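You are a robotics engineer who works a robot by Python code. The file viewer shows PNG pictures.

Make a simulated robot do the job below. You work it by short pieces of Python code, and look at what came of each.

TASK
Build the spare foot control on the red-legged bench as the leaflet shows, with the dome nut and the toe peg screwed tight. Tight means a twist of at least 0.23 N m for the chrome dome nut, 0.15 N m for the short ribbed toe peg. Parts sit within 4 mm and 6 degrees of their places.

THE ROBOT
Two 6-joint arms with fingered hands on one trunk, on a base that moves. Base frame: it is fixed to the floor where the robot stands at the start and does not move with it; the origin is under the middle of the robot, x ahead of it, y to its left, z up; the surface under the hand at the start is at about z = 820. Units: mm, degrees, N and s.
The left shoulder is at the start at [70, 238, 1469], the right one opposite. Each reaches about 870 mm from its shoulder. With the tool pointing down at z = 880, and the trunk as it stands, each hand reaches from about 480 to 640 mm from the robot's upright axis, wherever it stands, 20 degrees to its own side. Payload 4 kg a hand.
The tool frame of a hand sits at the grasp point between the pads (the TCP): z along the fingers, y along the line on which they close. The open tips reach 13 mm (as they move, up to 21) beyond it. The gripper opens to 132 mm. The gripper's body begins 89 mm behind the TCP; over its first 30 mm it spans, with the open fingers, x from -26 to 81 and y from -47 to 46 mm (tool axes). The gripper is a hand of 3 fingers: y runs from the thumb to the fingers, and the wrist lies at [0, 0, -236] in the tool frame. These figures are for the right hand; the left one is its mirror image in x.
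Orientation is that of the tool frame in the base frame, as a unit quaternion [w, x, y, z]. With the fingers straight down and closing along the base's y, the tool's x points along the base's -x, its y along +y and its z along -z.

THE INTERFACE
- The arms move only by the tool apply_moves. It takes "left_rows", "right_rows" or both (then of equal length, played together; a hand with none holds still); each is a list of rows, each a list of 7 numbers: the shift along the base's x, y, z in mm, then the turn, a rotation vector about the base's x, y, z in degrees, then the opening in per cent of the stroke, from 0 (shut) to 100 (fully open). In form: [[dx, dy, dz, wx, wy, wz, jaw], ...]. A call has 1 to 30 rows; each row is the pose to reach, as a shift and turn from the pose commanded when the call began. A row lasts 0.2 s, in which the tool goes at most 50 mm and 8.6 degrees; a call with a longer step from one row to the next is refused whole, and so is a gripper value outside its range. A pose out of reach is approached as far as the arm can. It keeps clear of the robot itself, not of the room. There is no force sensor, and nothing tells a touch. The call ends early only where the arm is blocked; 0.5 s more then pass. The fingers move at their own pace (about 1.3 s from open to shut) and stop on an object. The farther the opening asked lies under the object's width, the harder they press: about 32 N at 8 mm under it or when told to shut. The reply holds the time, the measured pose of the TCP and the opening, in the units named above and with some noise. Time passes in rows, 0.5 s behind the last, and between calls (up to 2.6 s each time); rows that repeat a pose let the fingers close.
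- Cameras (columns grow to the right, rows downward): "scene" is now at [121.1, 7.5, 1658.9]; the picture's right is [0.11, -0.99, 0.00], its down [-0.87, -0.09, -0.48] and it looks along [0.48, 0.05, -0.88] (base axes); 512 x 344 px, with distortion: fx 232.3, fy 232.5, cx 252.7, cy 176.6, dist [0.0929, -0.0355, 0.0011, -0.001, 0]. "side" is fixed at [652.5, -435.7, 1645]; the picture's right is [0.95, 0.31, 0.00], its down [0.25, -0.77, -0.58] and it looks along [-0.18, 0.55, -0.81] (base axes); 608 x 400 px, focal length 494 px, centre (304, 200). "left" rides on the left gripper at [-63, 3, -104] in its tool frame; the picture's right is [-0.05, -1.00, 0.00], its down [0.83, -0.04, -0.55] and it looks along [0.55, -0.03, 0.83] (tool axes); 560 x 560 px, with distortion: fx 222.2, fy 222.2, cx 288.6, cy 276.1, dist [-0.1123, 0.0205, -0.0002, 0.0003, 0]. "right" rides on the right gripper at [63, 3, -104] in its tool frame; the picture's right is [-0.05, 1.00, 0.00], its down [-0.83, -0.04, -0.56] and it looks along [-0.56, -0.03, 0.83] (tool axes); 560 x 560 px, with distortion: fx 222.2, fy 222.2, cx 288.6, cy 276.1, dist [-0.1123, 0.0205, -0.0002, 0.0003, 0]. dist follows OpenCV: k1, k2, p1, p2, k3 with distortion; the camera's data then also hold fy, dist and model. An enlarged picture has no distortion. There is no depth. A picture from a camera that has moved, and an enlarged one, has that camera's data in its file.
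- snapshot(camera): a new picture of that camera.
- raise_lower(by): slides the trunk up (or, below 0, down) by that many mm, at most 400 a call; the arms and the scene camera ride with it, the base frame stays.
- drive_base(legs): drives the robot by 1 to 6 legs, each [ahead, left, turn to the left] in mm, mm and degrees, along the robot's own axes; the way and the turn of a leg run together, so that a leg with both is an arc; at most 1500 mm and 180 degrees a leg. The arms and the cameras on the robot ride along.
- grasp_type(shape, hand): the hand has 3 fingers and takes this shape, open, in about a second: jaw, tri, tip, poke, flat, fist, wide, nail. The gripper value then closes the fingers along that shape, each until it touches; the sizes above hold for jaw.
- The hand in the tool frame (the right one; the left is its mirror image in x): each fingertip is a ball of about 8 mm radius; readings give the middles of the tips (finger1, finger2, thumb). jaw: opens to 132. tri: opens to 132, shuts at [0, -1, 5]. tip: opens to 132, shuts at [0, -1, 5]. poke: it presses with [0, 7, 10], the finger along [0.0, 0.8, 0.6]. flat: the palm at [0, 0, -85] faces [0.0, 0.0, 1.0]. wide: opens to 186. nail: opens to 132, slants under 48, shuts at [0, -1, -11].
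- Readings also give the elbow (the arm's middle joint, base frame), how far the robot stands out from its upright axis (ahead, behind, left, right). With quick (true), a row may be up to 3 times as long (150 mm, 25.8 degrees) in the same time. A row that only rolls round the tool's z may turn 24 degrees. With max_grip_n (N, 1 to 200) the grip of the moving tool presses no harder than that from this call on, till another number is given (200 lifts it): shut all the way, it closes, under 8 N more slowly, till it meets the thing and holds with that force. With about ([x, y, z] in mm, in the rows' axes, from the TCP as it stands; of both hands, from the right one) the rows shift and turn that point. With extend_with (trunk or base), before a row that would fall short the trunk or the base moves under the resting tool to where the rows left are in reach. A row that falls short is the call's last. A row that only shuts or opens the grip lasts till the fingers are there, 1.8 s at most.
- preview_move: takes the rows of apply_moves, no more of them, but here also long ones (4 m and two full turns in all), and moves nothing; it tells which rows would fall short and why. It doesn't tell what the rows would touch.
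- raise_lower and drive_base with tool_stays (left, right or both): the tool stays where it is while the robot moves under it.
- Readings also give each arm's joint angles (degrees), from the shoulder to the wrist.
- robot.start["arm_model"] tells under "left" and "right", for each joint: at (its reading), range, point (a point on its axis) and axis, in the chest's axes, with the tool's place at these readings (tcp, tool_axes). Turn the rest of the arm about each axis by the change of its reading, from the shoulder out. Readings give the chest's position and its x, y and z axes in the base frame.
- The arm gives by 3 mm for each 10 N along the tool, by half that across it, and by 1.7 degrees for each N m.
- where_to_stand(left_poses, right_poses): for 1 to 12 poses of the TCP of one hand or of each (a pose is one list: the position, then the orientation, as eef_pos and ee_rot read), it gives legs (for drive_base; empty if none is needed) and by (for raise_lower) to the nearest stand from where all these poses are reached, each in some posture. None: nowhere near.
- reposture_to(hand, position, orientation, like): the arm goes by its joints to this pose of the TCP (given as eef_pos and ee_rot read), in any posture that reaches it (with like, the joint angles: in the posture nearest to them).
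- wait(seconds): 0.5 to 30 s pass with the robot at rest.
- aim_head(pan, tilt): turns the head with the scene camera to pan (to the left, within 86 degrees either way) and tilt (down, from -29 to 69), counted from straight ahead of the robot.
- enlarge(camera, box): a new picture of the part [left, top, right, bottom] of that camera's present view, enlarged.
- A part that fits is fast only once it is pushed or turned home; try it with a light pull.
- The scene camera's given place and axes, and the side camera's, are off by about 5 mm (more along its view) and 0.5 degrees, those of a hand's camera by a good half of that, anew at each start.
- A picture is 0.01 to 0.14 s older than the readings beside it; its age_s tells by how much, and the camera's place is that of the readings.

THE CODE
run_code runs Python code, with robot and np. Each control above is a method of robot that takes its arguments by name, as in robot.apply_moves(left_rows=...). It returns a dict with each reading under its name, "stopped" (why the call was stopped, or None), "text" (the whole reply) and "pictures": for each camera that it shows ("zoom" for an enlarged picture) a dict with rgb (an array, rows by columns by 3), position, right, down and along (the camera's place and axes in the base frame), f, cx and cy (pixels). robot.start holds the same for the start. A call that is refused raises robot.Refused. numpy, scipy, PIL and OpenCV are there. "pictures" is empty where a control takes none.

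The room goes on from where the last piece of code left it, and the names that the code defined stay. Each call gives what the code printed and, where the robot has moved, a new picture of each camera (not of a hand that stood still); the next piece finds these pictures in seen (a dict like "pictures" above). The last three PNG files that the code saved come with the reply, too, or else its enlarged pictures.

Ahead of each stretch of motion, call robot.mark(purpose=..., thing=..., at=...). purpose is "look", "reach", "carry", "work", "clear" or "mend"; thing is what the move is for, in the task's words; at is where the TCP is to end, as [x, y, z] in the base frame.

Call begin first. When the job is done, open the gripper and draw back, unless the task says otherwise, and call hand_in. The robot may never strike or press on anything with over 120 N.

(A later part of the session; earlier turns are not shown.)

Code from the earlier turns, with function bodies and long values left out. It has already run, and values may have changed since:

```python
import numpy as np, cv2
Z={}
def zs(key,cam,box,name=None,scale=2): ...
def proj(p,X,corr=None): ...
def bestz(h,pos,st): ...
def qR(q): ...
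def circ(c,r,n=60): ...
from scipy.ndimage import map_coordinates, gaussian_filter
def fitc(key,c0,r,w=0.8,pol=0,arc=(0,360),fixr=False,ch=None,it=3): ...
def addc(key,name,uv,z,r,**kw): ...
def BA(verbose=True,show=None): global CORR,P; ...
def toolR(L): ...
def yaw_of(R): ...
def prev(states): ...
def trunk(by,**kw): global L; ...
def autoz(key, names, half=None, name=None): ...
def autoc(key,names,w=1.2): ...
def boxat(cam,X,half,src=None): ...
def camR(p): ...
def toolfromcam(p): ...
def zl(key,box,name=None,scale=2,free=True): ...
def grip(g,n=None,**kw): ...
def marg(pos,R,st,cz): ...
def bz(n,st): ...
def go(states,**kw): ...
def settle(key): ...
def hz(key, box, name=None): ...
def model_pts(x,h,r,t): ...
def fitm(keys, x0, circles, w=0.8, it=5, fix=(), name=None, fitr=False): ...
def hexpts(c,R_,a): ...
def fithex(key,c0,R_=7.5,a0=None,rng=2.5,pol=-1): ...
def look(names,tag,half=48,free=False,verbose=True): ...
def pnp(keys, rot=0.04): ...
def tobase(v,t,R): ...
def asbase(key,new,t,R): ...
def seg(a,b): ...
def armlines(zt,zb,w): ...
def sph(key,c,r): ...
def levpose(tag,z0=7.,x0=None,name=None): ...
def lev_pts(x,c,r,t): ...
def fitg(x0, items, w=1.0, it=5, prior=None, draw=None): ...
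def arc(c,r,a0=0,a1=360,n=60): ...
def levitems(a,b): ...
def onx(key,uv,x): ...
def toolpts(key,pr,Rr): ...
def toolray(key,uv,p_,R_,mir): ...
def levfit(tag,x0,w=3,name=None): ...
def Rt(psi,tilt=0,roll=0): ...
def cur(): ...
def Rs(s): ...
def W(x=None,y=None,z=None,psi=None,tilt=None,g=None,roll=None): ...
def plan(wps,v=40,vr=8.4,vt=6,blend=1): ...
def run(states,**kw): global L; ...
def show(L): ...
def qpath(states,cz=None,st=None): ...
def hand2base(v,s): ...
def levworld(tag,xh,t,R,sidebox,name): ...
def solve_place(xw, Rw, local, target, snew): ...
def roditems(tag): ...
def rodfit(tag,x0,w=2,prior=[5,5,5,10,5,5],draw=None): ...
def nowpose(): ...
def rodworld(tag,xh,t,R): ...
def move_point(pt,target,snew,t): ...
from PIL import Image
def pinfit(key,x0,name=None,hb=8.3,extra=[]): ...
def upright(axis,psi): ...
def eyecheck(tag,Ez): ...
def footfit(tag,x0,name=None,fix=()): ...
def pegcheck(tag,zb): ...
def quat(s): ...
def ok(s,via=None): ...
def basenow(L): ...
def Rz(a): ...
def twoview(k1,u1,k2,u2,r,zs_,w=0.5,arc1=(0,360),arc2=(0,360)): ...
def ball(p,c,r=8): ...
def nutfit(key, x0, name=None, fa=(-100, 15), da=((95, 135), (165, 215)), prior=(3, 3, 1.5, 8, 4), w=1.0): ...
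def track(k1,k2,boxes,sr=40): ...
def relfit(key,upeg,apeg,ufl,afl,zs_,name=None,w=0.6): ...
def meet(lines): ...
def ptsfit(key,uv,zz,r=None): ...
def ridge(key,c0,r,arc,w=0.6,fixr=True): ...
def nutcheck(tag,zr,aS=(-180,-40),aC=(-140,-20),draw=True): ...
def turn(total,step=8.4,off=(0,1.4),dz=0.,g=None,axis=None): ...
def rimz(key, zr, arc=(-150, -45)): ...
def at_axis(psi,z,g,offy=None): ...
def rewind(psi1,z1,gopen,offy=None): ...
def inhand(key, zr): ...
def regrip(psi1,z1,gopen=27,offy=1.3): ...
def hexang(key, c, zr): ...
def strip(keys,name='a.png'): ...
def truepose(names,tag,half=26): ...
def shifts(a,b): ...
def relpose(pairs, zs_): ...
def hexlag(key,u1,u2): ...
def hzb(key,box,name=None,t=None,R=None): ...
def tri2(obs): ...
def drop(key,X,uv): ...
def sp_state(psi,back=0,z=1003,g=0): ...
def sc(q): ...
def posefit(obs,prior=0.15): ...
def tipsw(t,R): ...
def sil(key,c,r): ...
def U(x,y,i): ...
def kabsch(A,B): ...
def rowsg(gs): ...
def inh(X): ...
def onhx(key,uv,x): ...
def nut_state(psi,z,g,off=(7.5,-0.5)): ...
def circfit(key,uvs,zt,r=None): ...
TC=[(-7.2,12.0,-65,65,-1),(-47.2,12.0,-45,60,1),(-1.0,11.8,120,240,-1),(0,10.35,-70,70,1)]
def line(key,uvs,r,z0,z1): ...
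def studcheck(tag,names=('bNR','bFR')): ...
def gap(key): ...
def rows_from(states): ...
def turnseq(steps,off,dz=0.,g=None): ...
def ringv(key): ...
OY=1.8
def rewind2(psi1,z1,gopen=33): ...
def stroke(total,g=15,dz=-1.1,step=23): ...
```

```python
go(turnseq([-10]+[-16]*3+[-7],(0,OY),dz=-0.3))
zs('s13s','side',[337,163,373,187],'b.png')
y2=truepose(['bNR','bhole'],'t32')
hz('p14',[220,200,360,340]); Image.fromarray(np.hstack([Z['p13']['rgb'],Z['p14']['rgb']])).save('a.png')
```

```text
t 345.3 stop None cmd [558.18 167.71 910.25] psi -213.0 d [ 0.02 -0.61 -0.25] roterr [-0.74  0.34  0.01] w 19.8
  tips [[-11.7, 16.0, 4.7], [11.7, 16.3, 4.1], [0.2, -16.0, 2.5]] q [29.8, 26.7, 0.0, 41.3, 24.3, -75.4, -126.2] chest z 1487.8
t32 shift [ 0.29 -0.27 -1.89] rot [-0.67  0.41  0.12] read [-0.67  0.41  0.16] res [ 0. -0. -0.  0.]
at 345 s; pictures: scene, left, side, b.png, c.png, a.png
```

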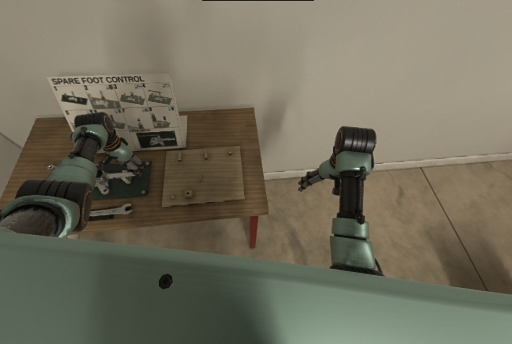

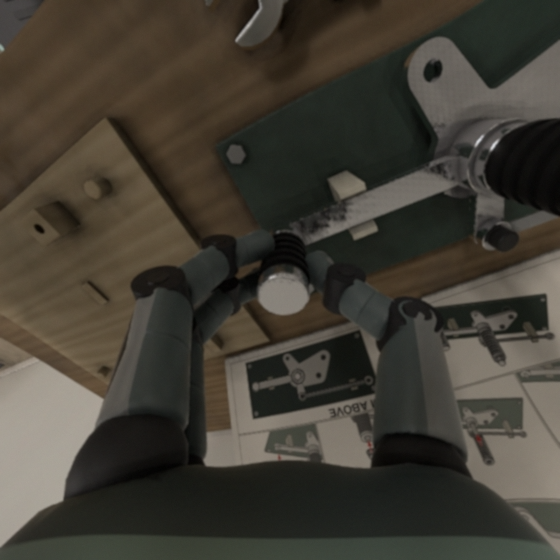

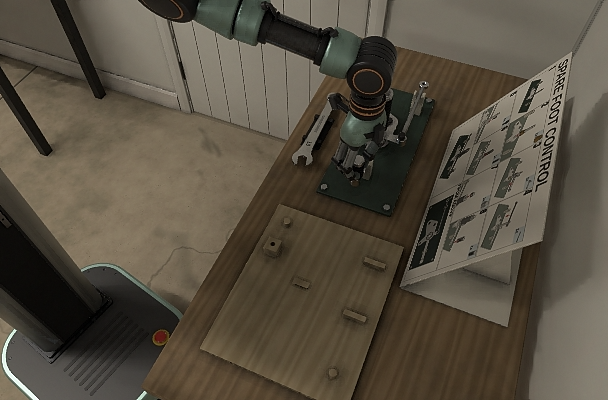

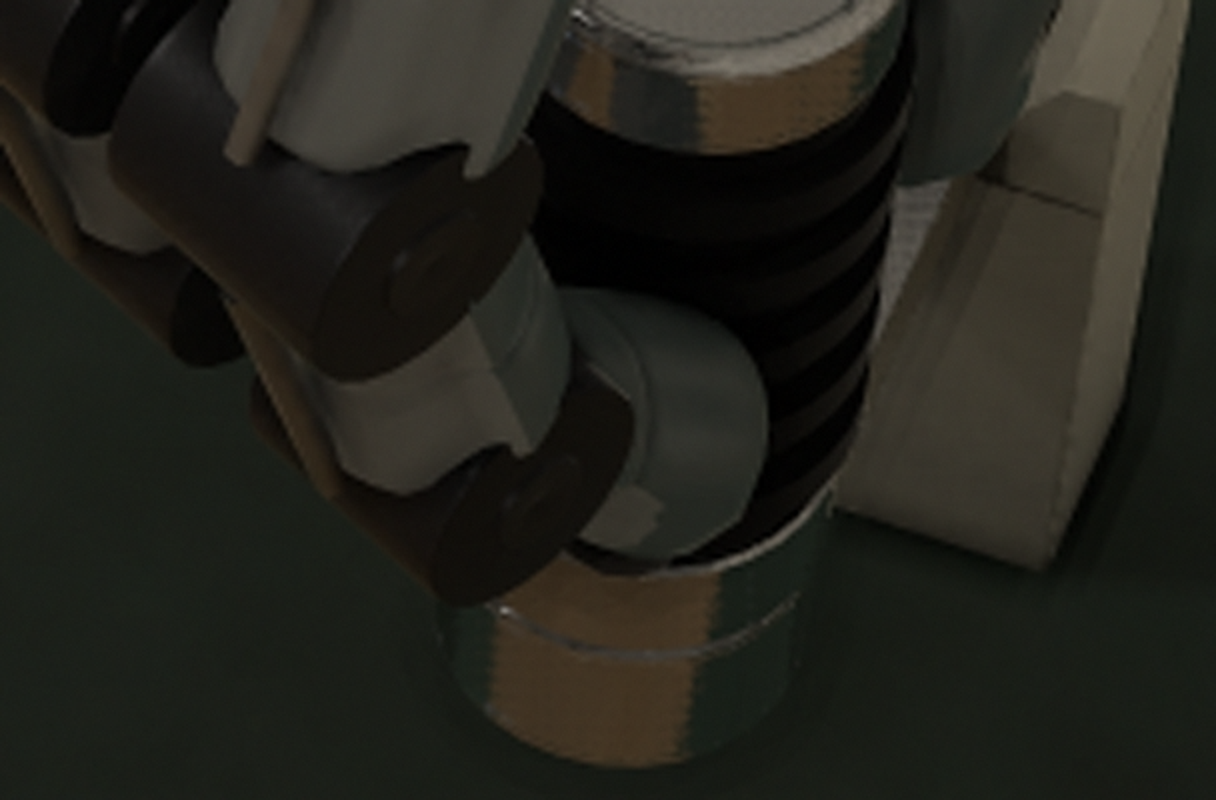

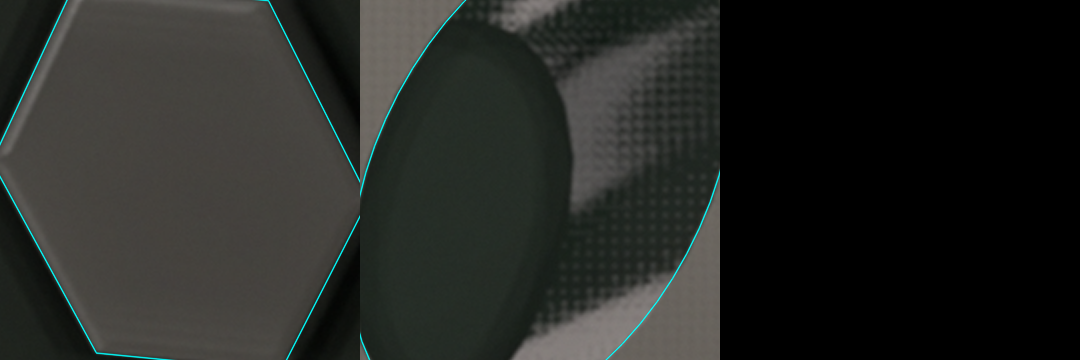

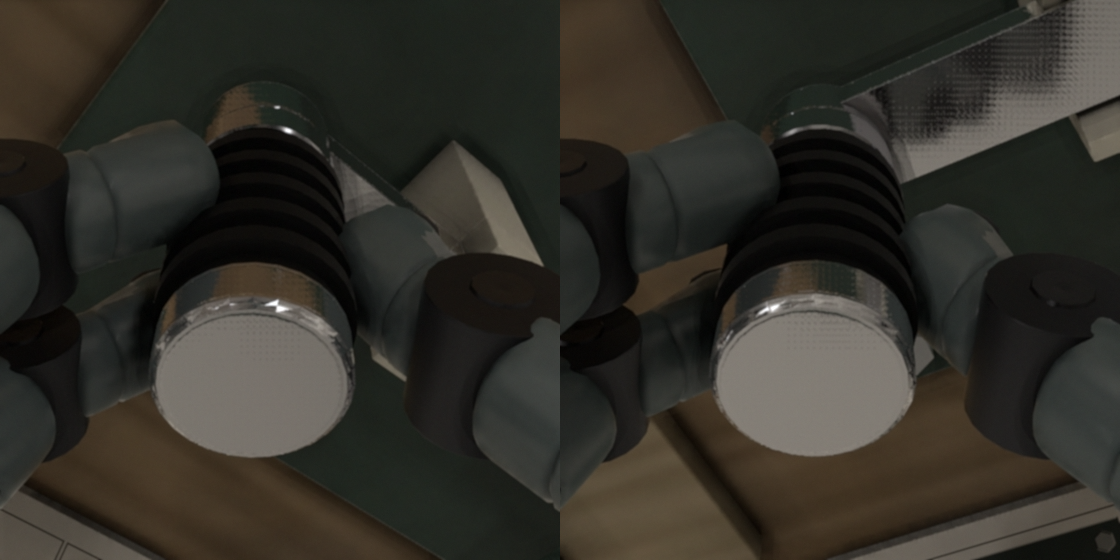

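```python
go(turnseq([-8]*4+[-6],(0,OY),dz=-0.1,g=0))
zs('s14s','side',[337,163,373,187],'b.png')
y3_=truepose(['bNR','bhole'],'t33')
hz('p15',[220,200,360,340]); Image.fromarray(np.hstack([Z['p14']['rgb'],Z['p15']['rgb']])).save('a.png')
```

```text
t 346.6 stop None cmd [558.9  166.79 910.15] psi -251.0 d [ 0.8   0.11 -0.45] roterr [-0.35  0.11 -0.04] w 19.8
  tips [[-11.7, 16.0, 4.7], [11.7, 16.3, 4.1], [0.2, -16.0, 2.5]] q [30.0, 26.4, 0.0, 40.9, 23.8, -75.1, -164.1] chest z 1487.8
t33 shift [ 0.69  0.67 -0.25] rot [-0.26  0.28  0.41] read [-0.26  0.28  0.32] res [ 0. -0. -0. -0.]
at 347 s; pictures: scene, left, side, b.png, c.png, a.png
```

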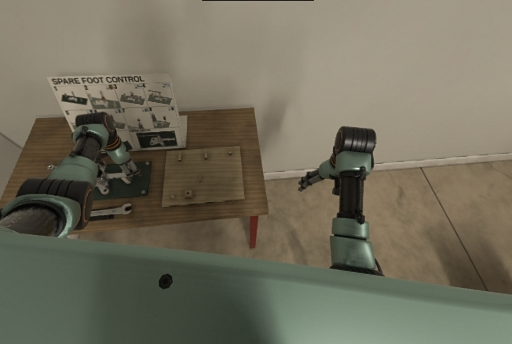

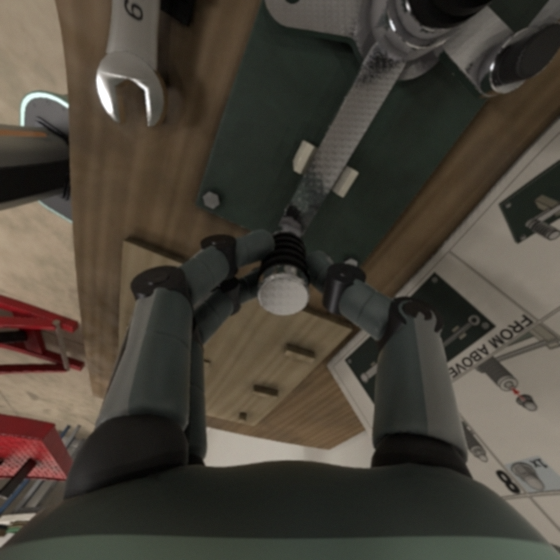

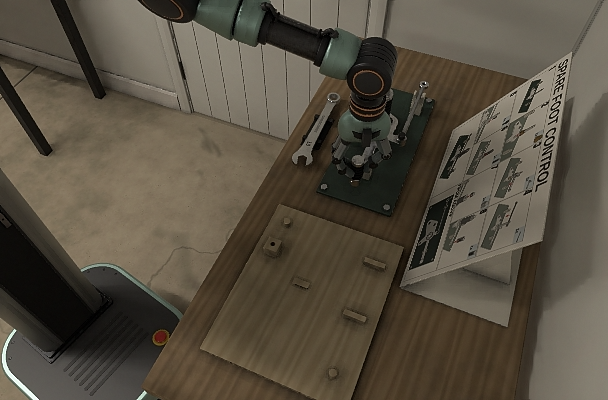

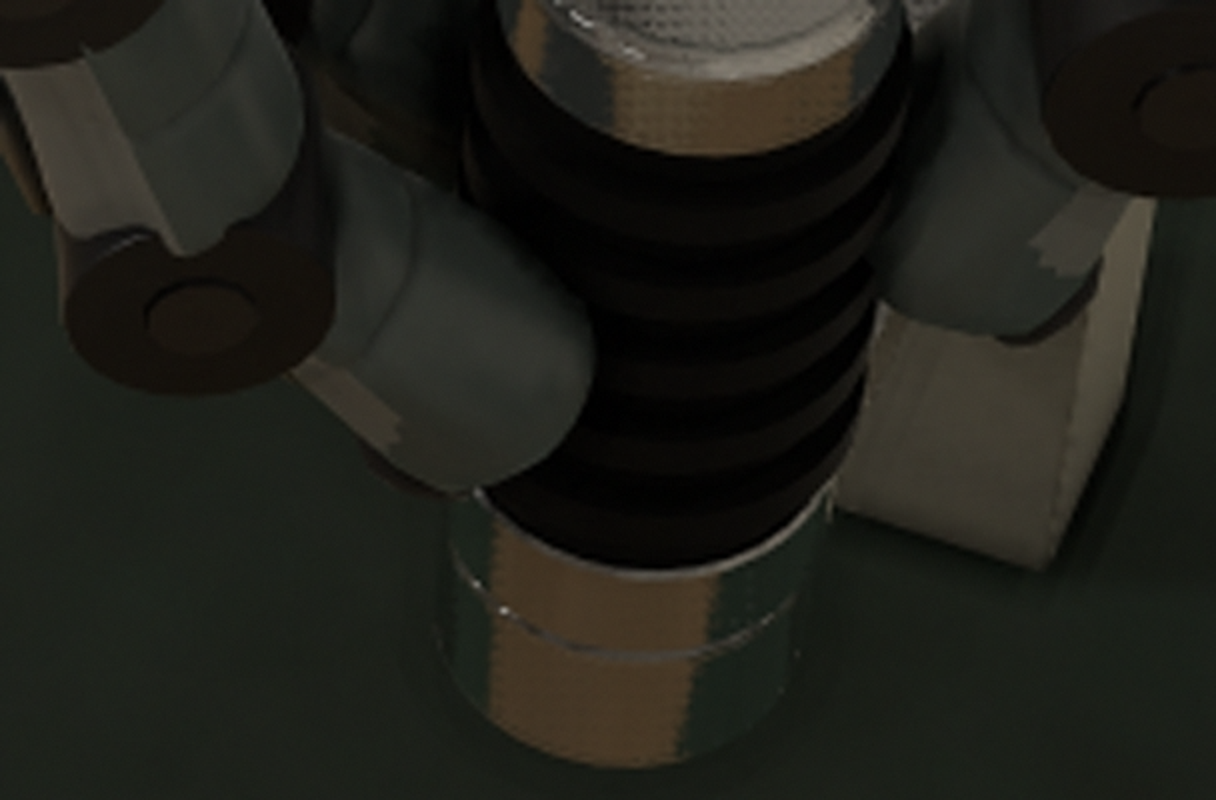

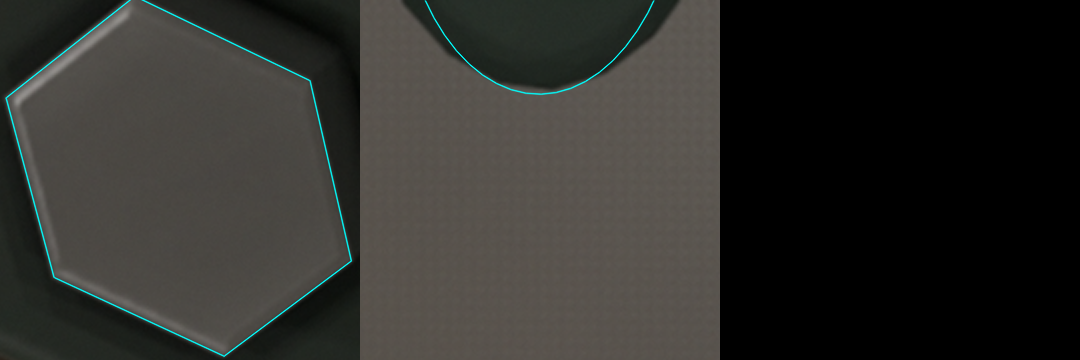

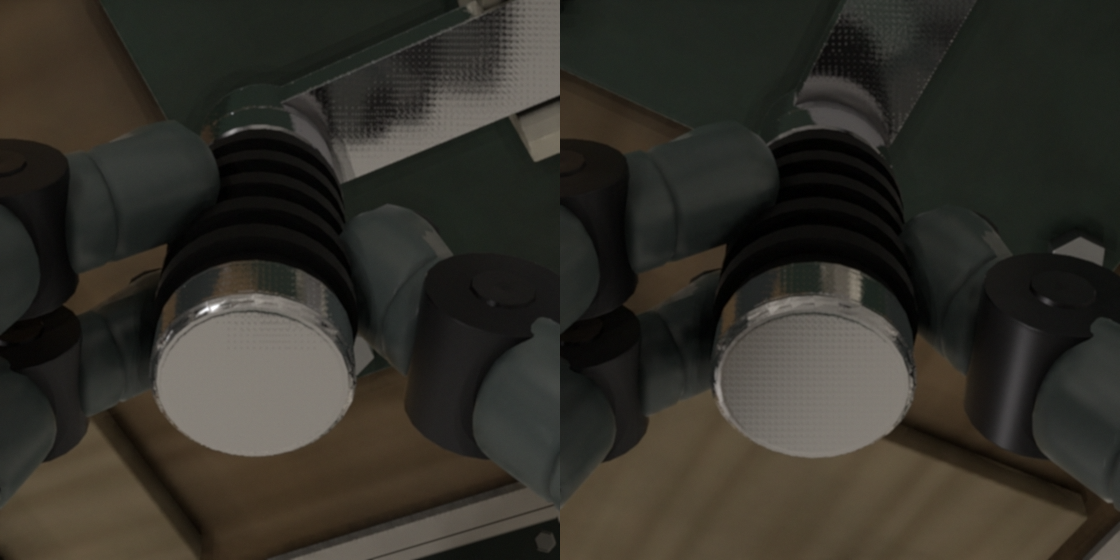

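```python
rewind2(-52,910.3)
u0=truepose(['bNR','bFR'],'t34')
zs('s15s','side',[337,163,373,187]); print('free',ringv('s15s'))
run(rowsg([0,0]))
u1=truepose(['bNR','bFR'],'t35')
hz('p16',[220,200,360,340])
go(turnseq([-6,-8,-8,-5],(0,OY),dz=-0.05))
u2=truepose(['bNR','bFR'],'t36')
zs('s16s','side',[337,163,373,187],'b.png')
hz('p17',[220,200,360,340]); Image.fromarray(np.hstack([Z['p16']['rgb'],Z['p17']['rgb']])).save('a.png')
```

```text
t 347.9 stop None cmd [558.9  166.79 910.15] psi -251.0 d [ 0.8  -0.39 -0.75] roterr [-0.35  0.11 -0.04] w 33.0
  tips [[-12.1, 23.5, 5.4], [11.8, 24.3, 4.7], [-0.2, -25.3, 5.2]] q [30.1, 26.4, 0.0, 40.8, 23.8, -75.0, -164.2] chest z 1487.8
t 350.1 stop None cmd [555.78 165.09 910.3 ] psi -52.0 d [ 1.22 -1.19  0.2 ] roterr [0.1  0.21 0.05] w 32.1
  tips [[-11.6, 24.6, 6.6], [11.8, 24.3, 4.7], [-0.2, -25.3, 5.2]] q [28.7, 26.4, 0.0, 43.3, 23.7, -76.0, 36.0] chest z 1487.8
t34 shift [ 0.07  0.13 -1.91] rot [ 0.11 -0.09  0.21] read [ 0.11 -0.09  0.26] res [-0. -0.  0.  0.]
free 569.7803935291856
t 351.4 stop None cmd [555.78 165.09 910.3 ] psi -52.0 d [ 0.92 -1.09 -1.5 ] roterr [ 0.05  0.1  -0.05] w 16.2
  tips [[-12.2, 16.4, 4.9], [12.4, 15.9, 4.9], [0.5, -17.0, 4.2]] q [28.6, 26.4, 0.0, 43.3, 23.7, -75.9, 35.8] chest z 1487.8
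t35 shift [ 0.04  0.01 -2.67] rot [ 0.05 -0.09 -0.09] read [ 0.05 -0.09  0.04] res [-0. -0.  0.  0.]
t 352.6 stop None cmd [555.43 165.86 910.25] psi -79.0 d [ 2.07  0.64 -0.75] roterr [0.31 0.19 0.03] w 16.1
  tips [[-11.9, 16.6, 6.0], [12.0, 14.6, 5.2], [0.5, -17.0, 4.2]] q [28.8, 26.3, 0.0, 43.1, 23.3, -75.8, 8.9] chest z 1487.8
t36 shift [ 0.89  0.41 -2.58] rot [0.22 0.04 0.27] read [0.22 0.05 0.17] res [-0. -0.  0.  0.]
at 353 s; pictures: scene, left, side, c.png, b.png, a.png
```

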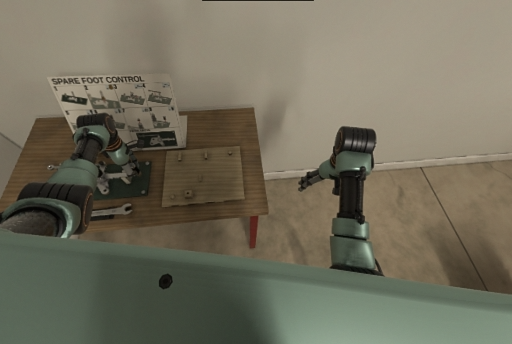

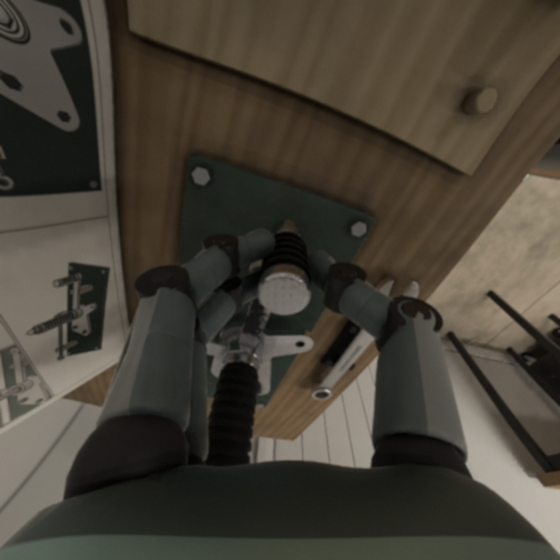

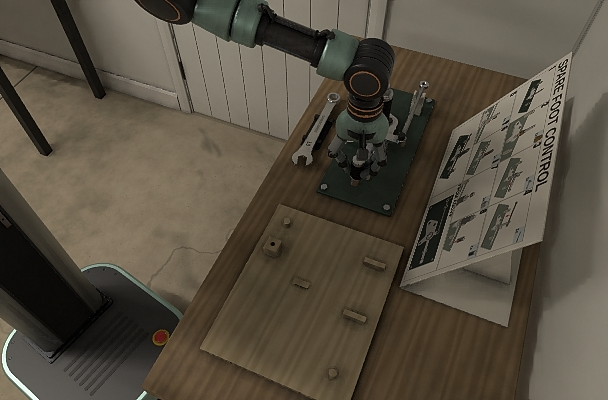

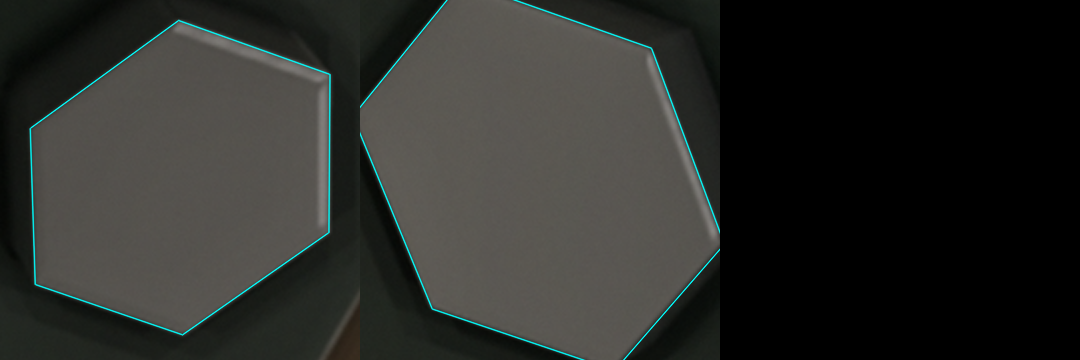

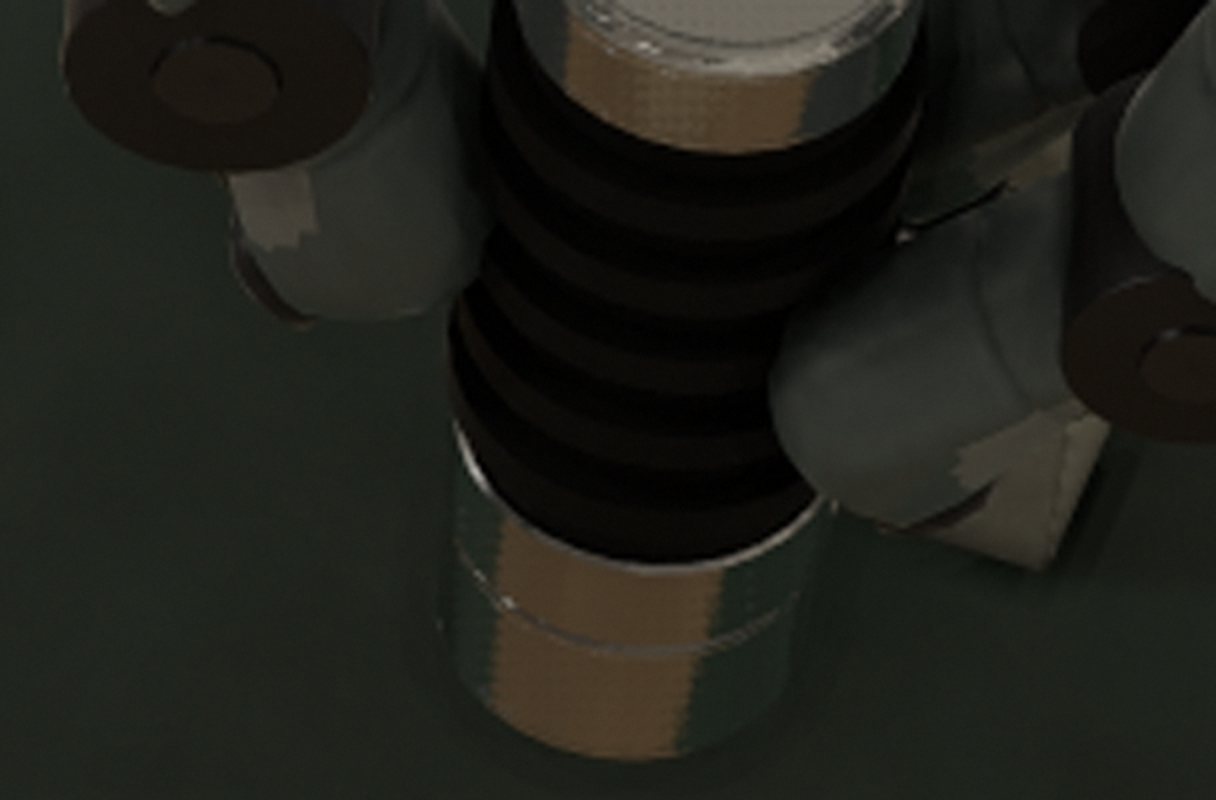

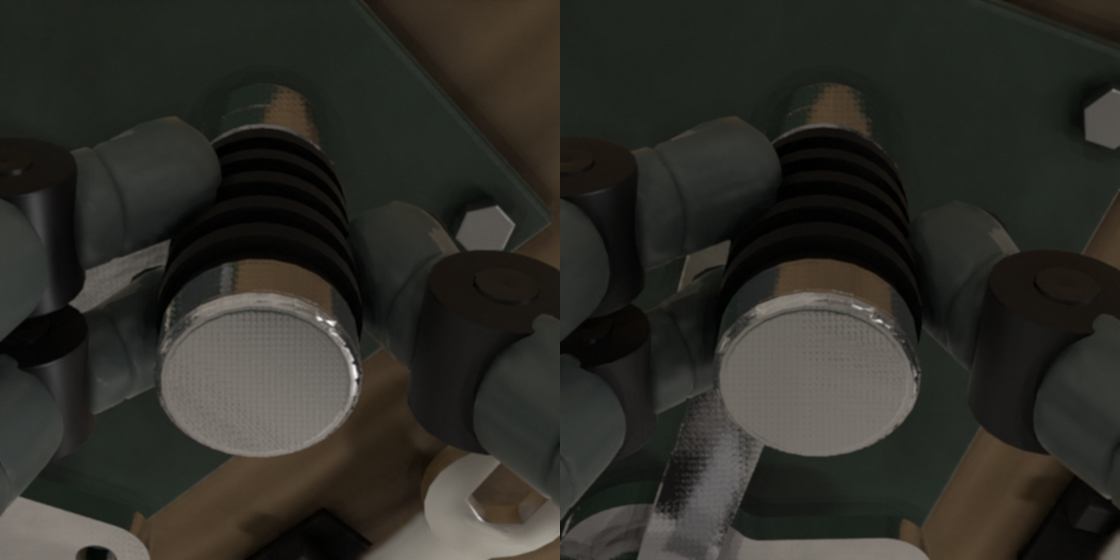

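```python
go(turnseq([-5,-5,-5,-5],(0,OY),dz=-0.3))
u3=truepose(['bNR','bFR'],'t37')
zs('s17s','side',[337,163,373,187],'b.png')
hz('p18',[220,200,360,340]); Image.fromarray(np.hstack([Z['p17']['rgb'],Z['p18']['rgb']])).save('a.png')
```

```text
t 353.9 stop None cmd [555.42 166.48 909.95] psi -99.0 d [ 0.78 -0.38 -1.75] roterr [0.09 0.07 0.33] w 16.1
  tips [[-11.9, 16.6, 6.0], [12.0, 14.6, 5.2], [0.5, -17.0, 4.2]] q [28.5, 26.5, 0.0, 43.4, 23.8, -75.7, -10.8] chest z 1487.8
t37 shift [ 0.78  0.5  -2.53] rot [-0.06 -0.23  0.38] read [-0.06 -0.23  0.52] res [-0. -0.  0. -0.]
at 354 s; pictures: scene, left, side, c.png, b.png, a.png
```

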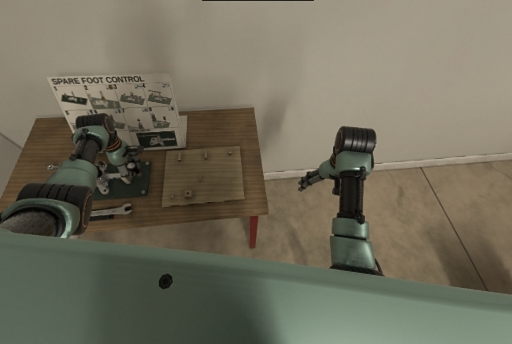

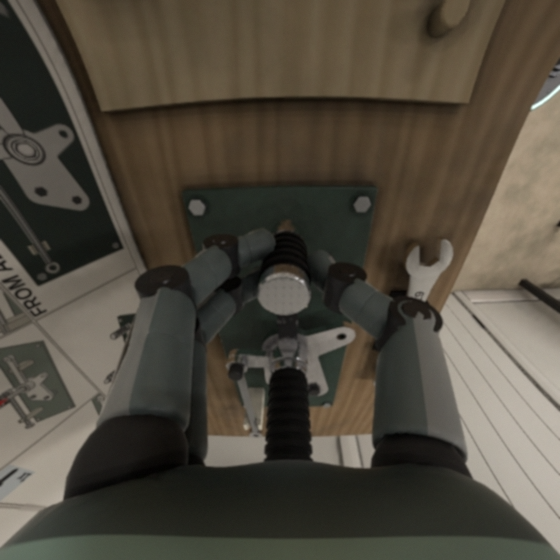

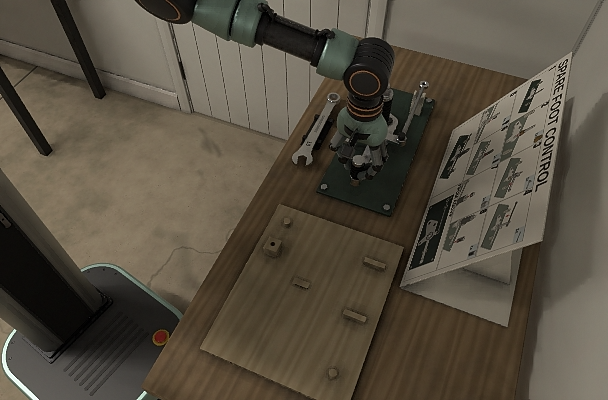

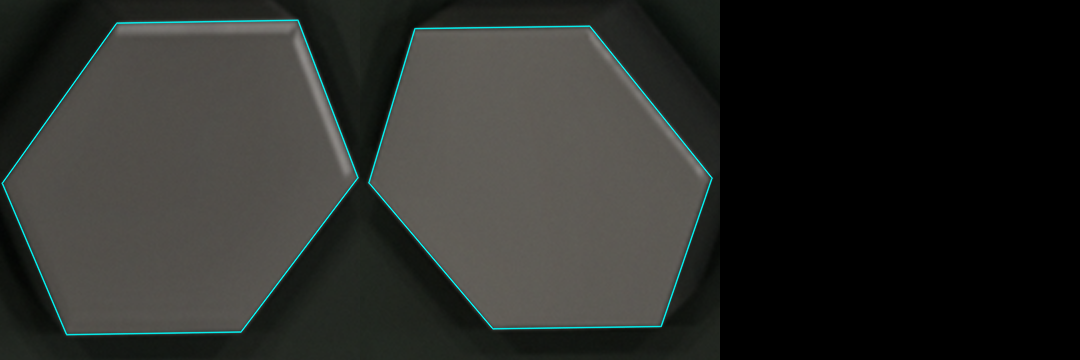

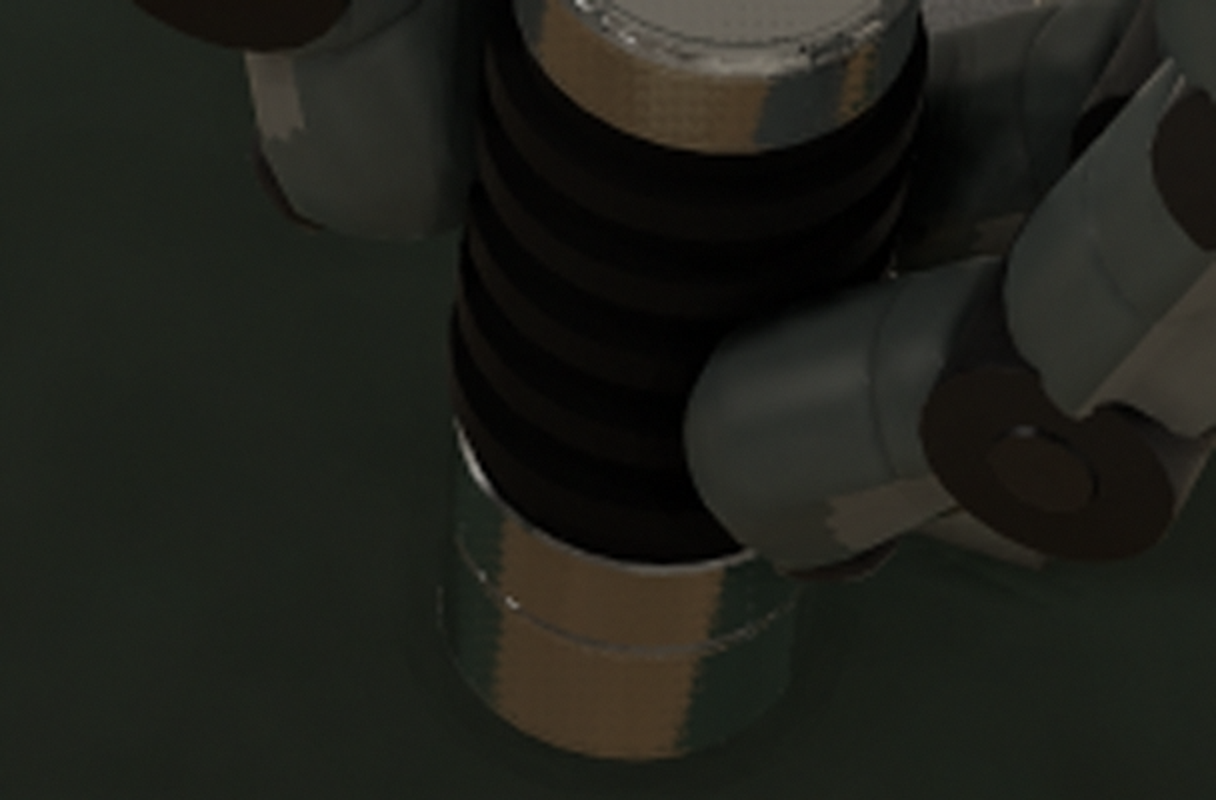

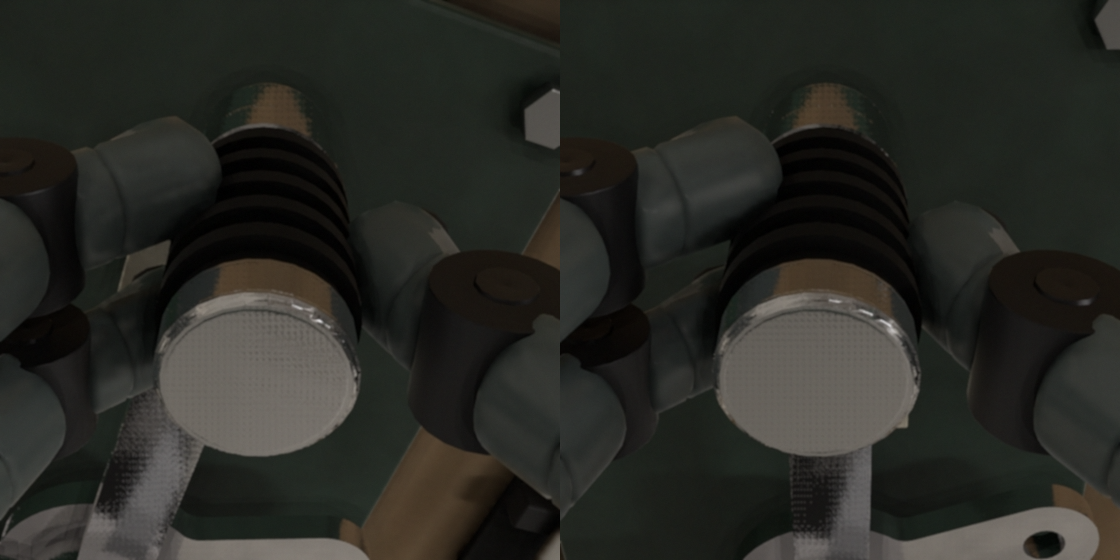

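```python
def facets(key,x0=None):
    x,e=fitm(key,x0 if x0 is not None else [0.2,1.5,24,0,0.8],TC,w=1.2,it=6)
    p=Z[key]; g=gaussian_filter(p['rgb'].astype(float).mean(2),0.6); out={}
    for nm,h,r,a0,a1,pol in (('caplow',-7.2,12.0,-60,60,-1),('rear',-1.0,11.8,125,235,-1)):
        t=np.radians(np.arange(a0,a1,0.5)); s=np.linspace(-.6,.6,61); rr=[]
        for ti in t:
            u=proj(p,model_pts(x,h,r+s,np.full(61,ti)))/2-.5; v=map_coordinates(g,[u[:,1],u[:,0]],order=3); d=np.clip(np.gradient(v)*pol,0,None)**3; rr.append((d*s).sum()/(d.sum()+1e-9))
        rr=np.array(rr); rr-=np.polyval(np.polyfit(t,rr,4),t)
        sp={n:(rr*np.exp(-1j*n*t)).mean()*2 for n in (16,20,24,28,32,36,40,48)}
        out[nm]=sp; print(key,nm,{n:(round(abs(v),3),round(-np.degrees(np.angle(v))/n,1)) for n,v in sp.items() if abs(v)>0.012})
    return out
for k in ('p11','p12','p13','p14','p15','p16','p17','p18'): facets(k)
```

```text
p11 caplow {28: (np.float64(0.027), np.float64(1.0))}
p11 rear {24: (np.float64(0.021), np.float64(-5.8)), 28: (np.float64(0.03), np.float64(1.1)), 36: (np.float64(0.017), np.float64(1.7)), 40: (np.float64(0.012), np.float64(-3.2))}
p12 caplow {28: (np.float64(0.026), np.float64(1.0))}
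p12 rear {20: (np.float64(0.015), np.float64(-8.9)), 28: (np.float64(0.024), np.float64(1.8)), 40: (np.float64(0.018), np.float64(0.2))}
p13 caplow {28: (np.float64(0.025), np.float64(0.9))}
p13 rear {28: (np.float64(0.026), np.float64(1.3)), 36: (np.float64(0.019), np.float64(0.9))}
p14 caplow {28: (np.float64(0.028), np.float64(1.1))}
p14 rear {32: (np.float64(0.015), np.float64(0.6)), 40: (np.float64(0.013), np.float64(-1.6)), 48: (np.float64(0.017), np.float64(-1.5))}
p15 caplow {28: (np.float64(0.017), np.float64(1.2)), 36: (np.float64(0.013), np.float64(0.5))}
p15 rear {28: (np.float64(0.023), np.float64(0.7)), 32: (np.float64(0.013), np.float64(2.8)), 36: (np.float64(0.014), np.float64(-1.1)), 40: (np.float64(0.015), np.float64(3.6))}
p16 caplow {28: (np.float64(0.027), np.float64(-5.2))}
p16 rear {20: (np.float64(0.013), np.float64(5.1)), 24: (np.float64(0.013), np.float64(-3.1)), 32: (np.float64(0.019), np.float64(-2.9))}
p17 caplow {28: (np.float64(0.024), np.float64(-4.5))}
p17 rear {28: (np.float64(0.034), np.float64(-4.0)), 32: (np.float64(0.02), np.float64(2.1)), 36: (np.float64(0.025), np.float64(-3.2)), 40: (np.float64(0.015), np.float64(2.5)), 48: (np.float64(0.014), np.float64(-1.7))}
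p18 caplow {28: (np.float64(0.023), np.float64(-4.5))}
p18 rear {16: (np.float64(0.045), np.float64(-6.5)), 20: (np.float64(0.02), np.float64(2.0)), 28: (np.float64(0.029), np.float64(-3.4)), 36: (np.float64(0.019), np.float64(4.1)), 40: (np.float64(0.018), np.float64(-1.4)), 48: (np.float64(0.022), np.float64(-2.8))}
at 354 s; pictures: none, as the robot has not moved
```

```python
go(turnseq([-5]*5,(0,OY),dz=-0.3))
u4=truepose(['bNR','bFR'],'t38')
zs('s18s','side',[337,163,373,187],'b.png')
hz('p19',[220,200,360,340]); Image.fromarray(np.hstack([Z['p18']['rgb'],Z['p19']['rgb']])).save('a.png'); facets('p19');
```

```text
t 355.2 stop None cmd [555.71 167.21 909.65] psi -124.0 d [ 0.79 -0.61 -1.55] roterr [ 0.21 -0.15 -0.21] w 16.1
  tips [[-11.9, 16.6, 6.0], [12.0, 14.6, 5.2], [0.5, -17.0, 4.2]] q [28.4, 26.6, 0.0, 43.4, 23.9, -75.5, -36.3] chest z 1487.8
t38 shift [ 0.92 -0.08 -2.1 ] rot [-0.05 -0.26 -0.12] read [-0.05 -0.26 -0.  ] res [-0.  0.  0. -0.]
p19 caplow {28: (np.float64(0.022), np.float64(-4.6))}
p19 rear {20: (np.float64(0.02), np.float64(-8.2)), 24: (np.float64(0.023), np.float64(1.7)), 28: (np.float64(0.032), np.float64(-5.0)), 32: (np.float64(0.012), np.float64(-2.2)), 36: (np.float64(0.015), np.float64(4.7))}
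at 355 s; pictures: scene, left, side, c.png, b.png, a.png
```

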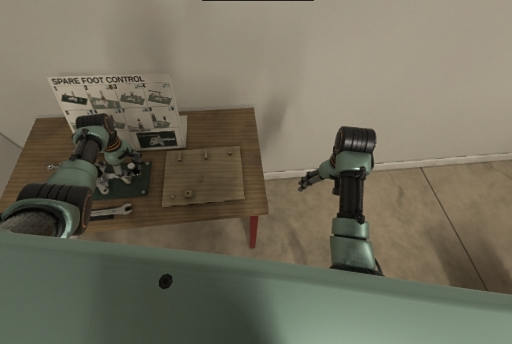

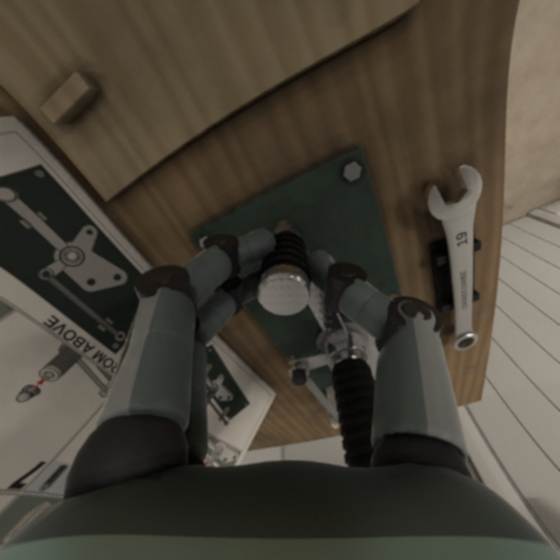

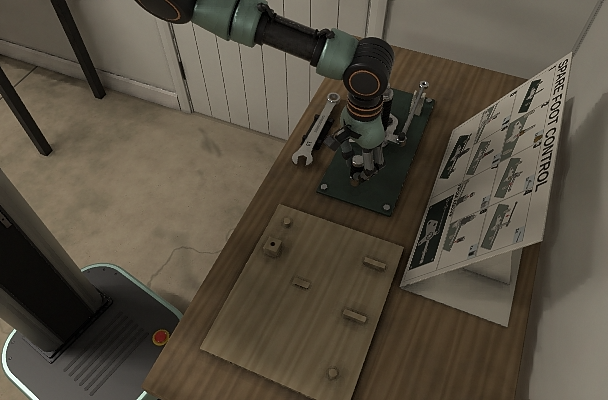

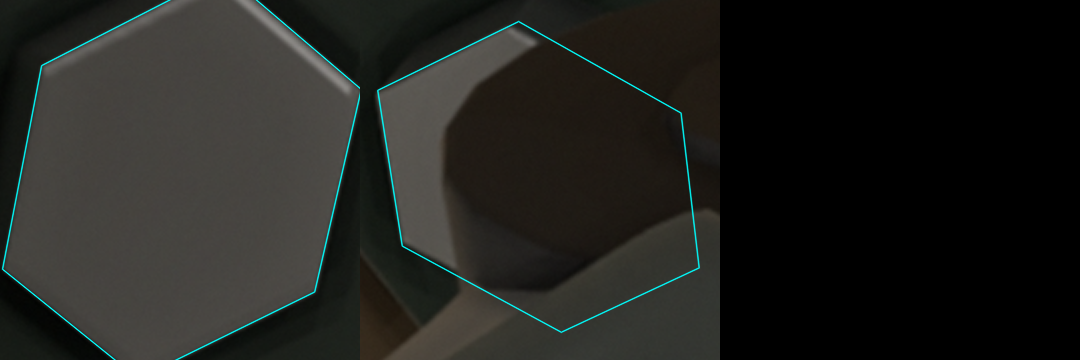

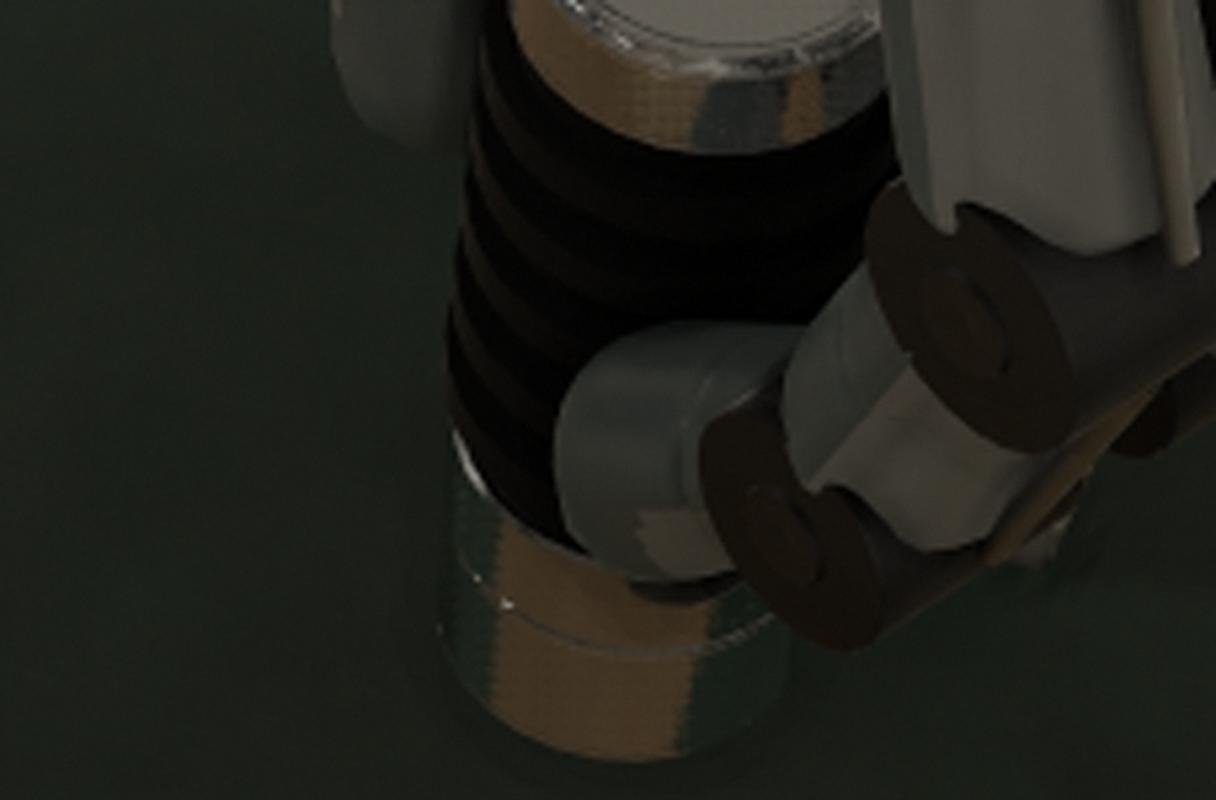

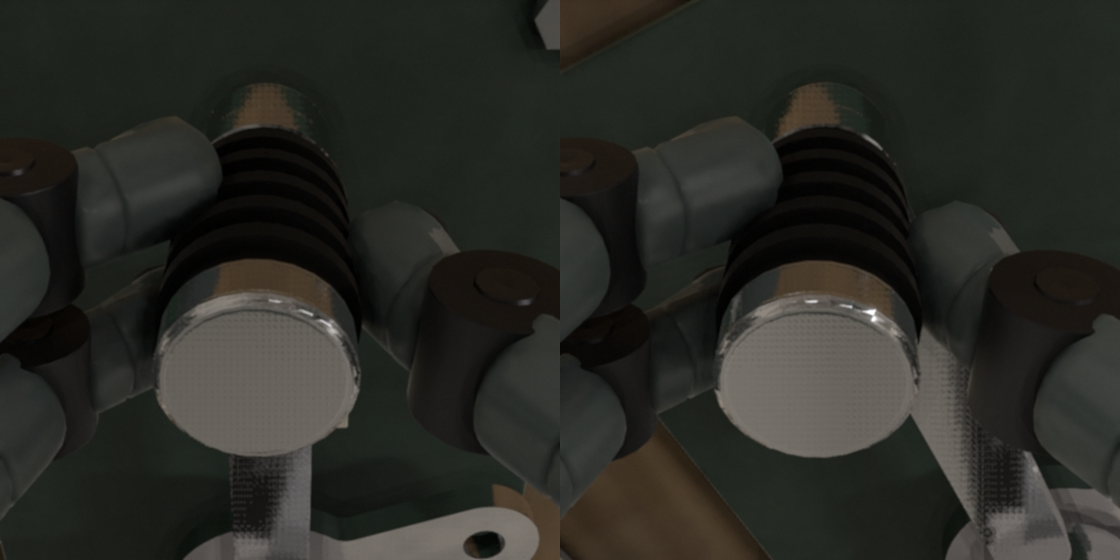

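```python
def edgev(key,x,y0,y1,sgn):
    g=Z[key]['rgb'].astype(float); col=g[:,x-4:x+5,0].mean(1); d=np.gradient(gaussian_filter(col,0.8))*sgn; i=np.argmax(d[y0:y1])+y0
    a,b,c=d[i-1:i+2]; return 2*(i+0.5*(a-c)/(a-2*b+c)+.5)
for k,ang in (('s4s',0),('s6s',315),('s8s',638),('s10s',961),('s11s',1115),('s14s',1288),('s15s',1288),('s16s',1315),('s17s',1335),('s18s',1360)):
    print(k,ang,[round(edgev(k,x-5,360,395,-1)-edgev(k,x,235,296,1),1) for x in (275,285,300,320)])
```

```text
s4s 0 [np.float64(252.1), np.float64(250.1), np.float64(245.9), np.float64(243.5)]
s6s 315 [np.float64(239.7), np.float64(239.7), np.float64(235.1), np.float64(233.0)]
s8s 638 [np.float64(229.2), np.float64(227.6), np.float64(223.8), np.float64(222.2)]
s10s 961 [np.float64(215.1), np.float64(215.5), np.float64(212.8), np.float64(209.4)]
s11s 1115 [np.float64(212.7), np.float64(209.3), np.float64(206.9), np.float64(203.0)]
s14s 1288 [np.float64(203.4), np.float64(202.6), np.float64(198.5), np.float64(197.5)]
s15s 1288 [np.float64(203.7), np.float64(202.9), np.float64(200.1), np.float64(198.5)]
s16s 1315 [np.float64(204.1), np.float64(202.2), np.float64(201.3), np.float64(195.6)]
s17s 1335 [np.float64(203.7), np.float64(201.6), np.float64(200.7), np.float64(194.4)]
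s18s 1360 [np.float64(201.3), np.float64(200.7), np.float64(196.1), np.float64(173.8)]
at 355 s; pictures: none, as the robot has not moved
```

```python
go(turnseq([-8]+[-11]*4+[-8],(0,OY),dz=-0.3))
u5=truepose(['bNR','bhole'],'t39')
zs('s19s','side',[337,163,373,187],'b.png')
hz('p20',[220,200,360,340]); Image.fromarray(np.hstack([Z['p19']['rgb'],Z['p20']['rgb']])).save('a.png'); facets('p20');
```

```text
t 356.8 stop None cmd [557.33 168.   909.35] psi -184.0 d [ 1.47 -2.2  -0.45] roterr [-0.35 -0.22  0.1 ] w 16.1
  tips [[-11.5, 14.9, 6.1], [12.0, 14.6, 5.2], [0.5, -17.0, 4.2]] q [29.1, 26.6, 0.0, 42.2, 24.1, -75.1, -96.7] chest z 1487.8
t39 shift [ 0.66 -0.97 -2.04] rot [-0.28 -0.09 -0.01] read [-0.27 -0.09  0.2 ] res [ 0.  0. -0. -0.]
p20 caplow {28: (np.float64(0.02), np.float64(-3.4))}
p20 rear {20: (np.float64(0.015), np.float64(-8.3)), 24: (np.float64(0.02), np.float64(1.3)), 28: (np.float64(0.023), np.float64(-4.6)), 32: (np.float64(0.012), np.float64(-2.4)), 40: (np.float64(0.012), np.float64(-4.0))}
at 357 s; pictures: scene, left, side, c.png, b.png, a.png
```

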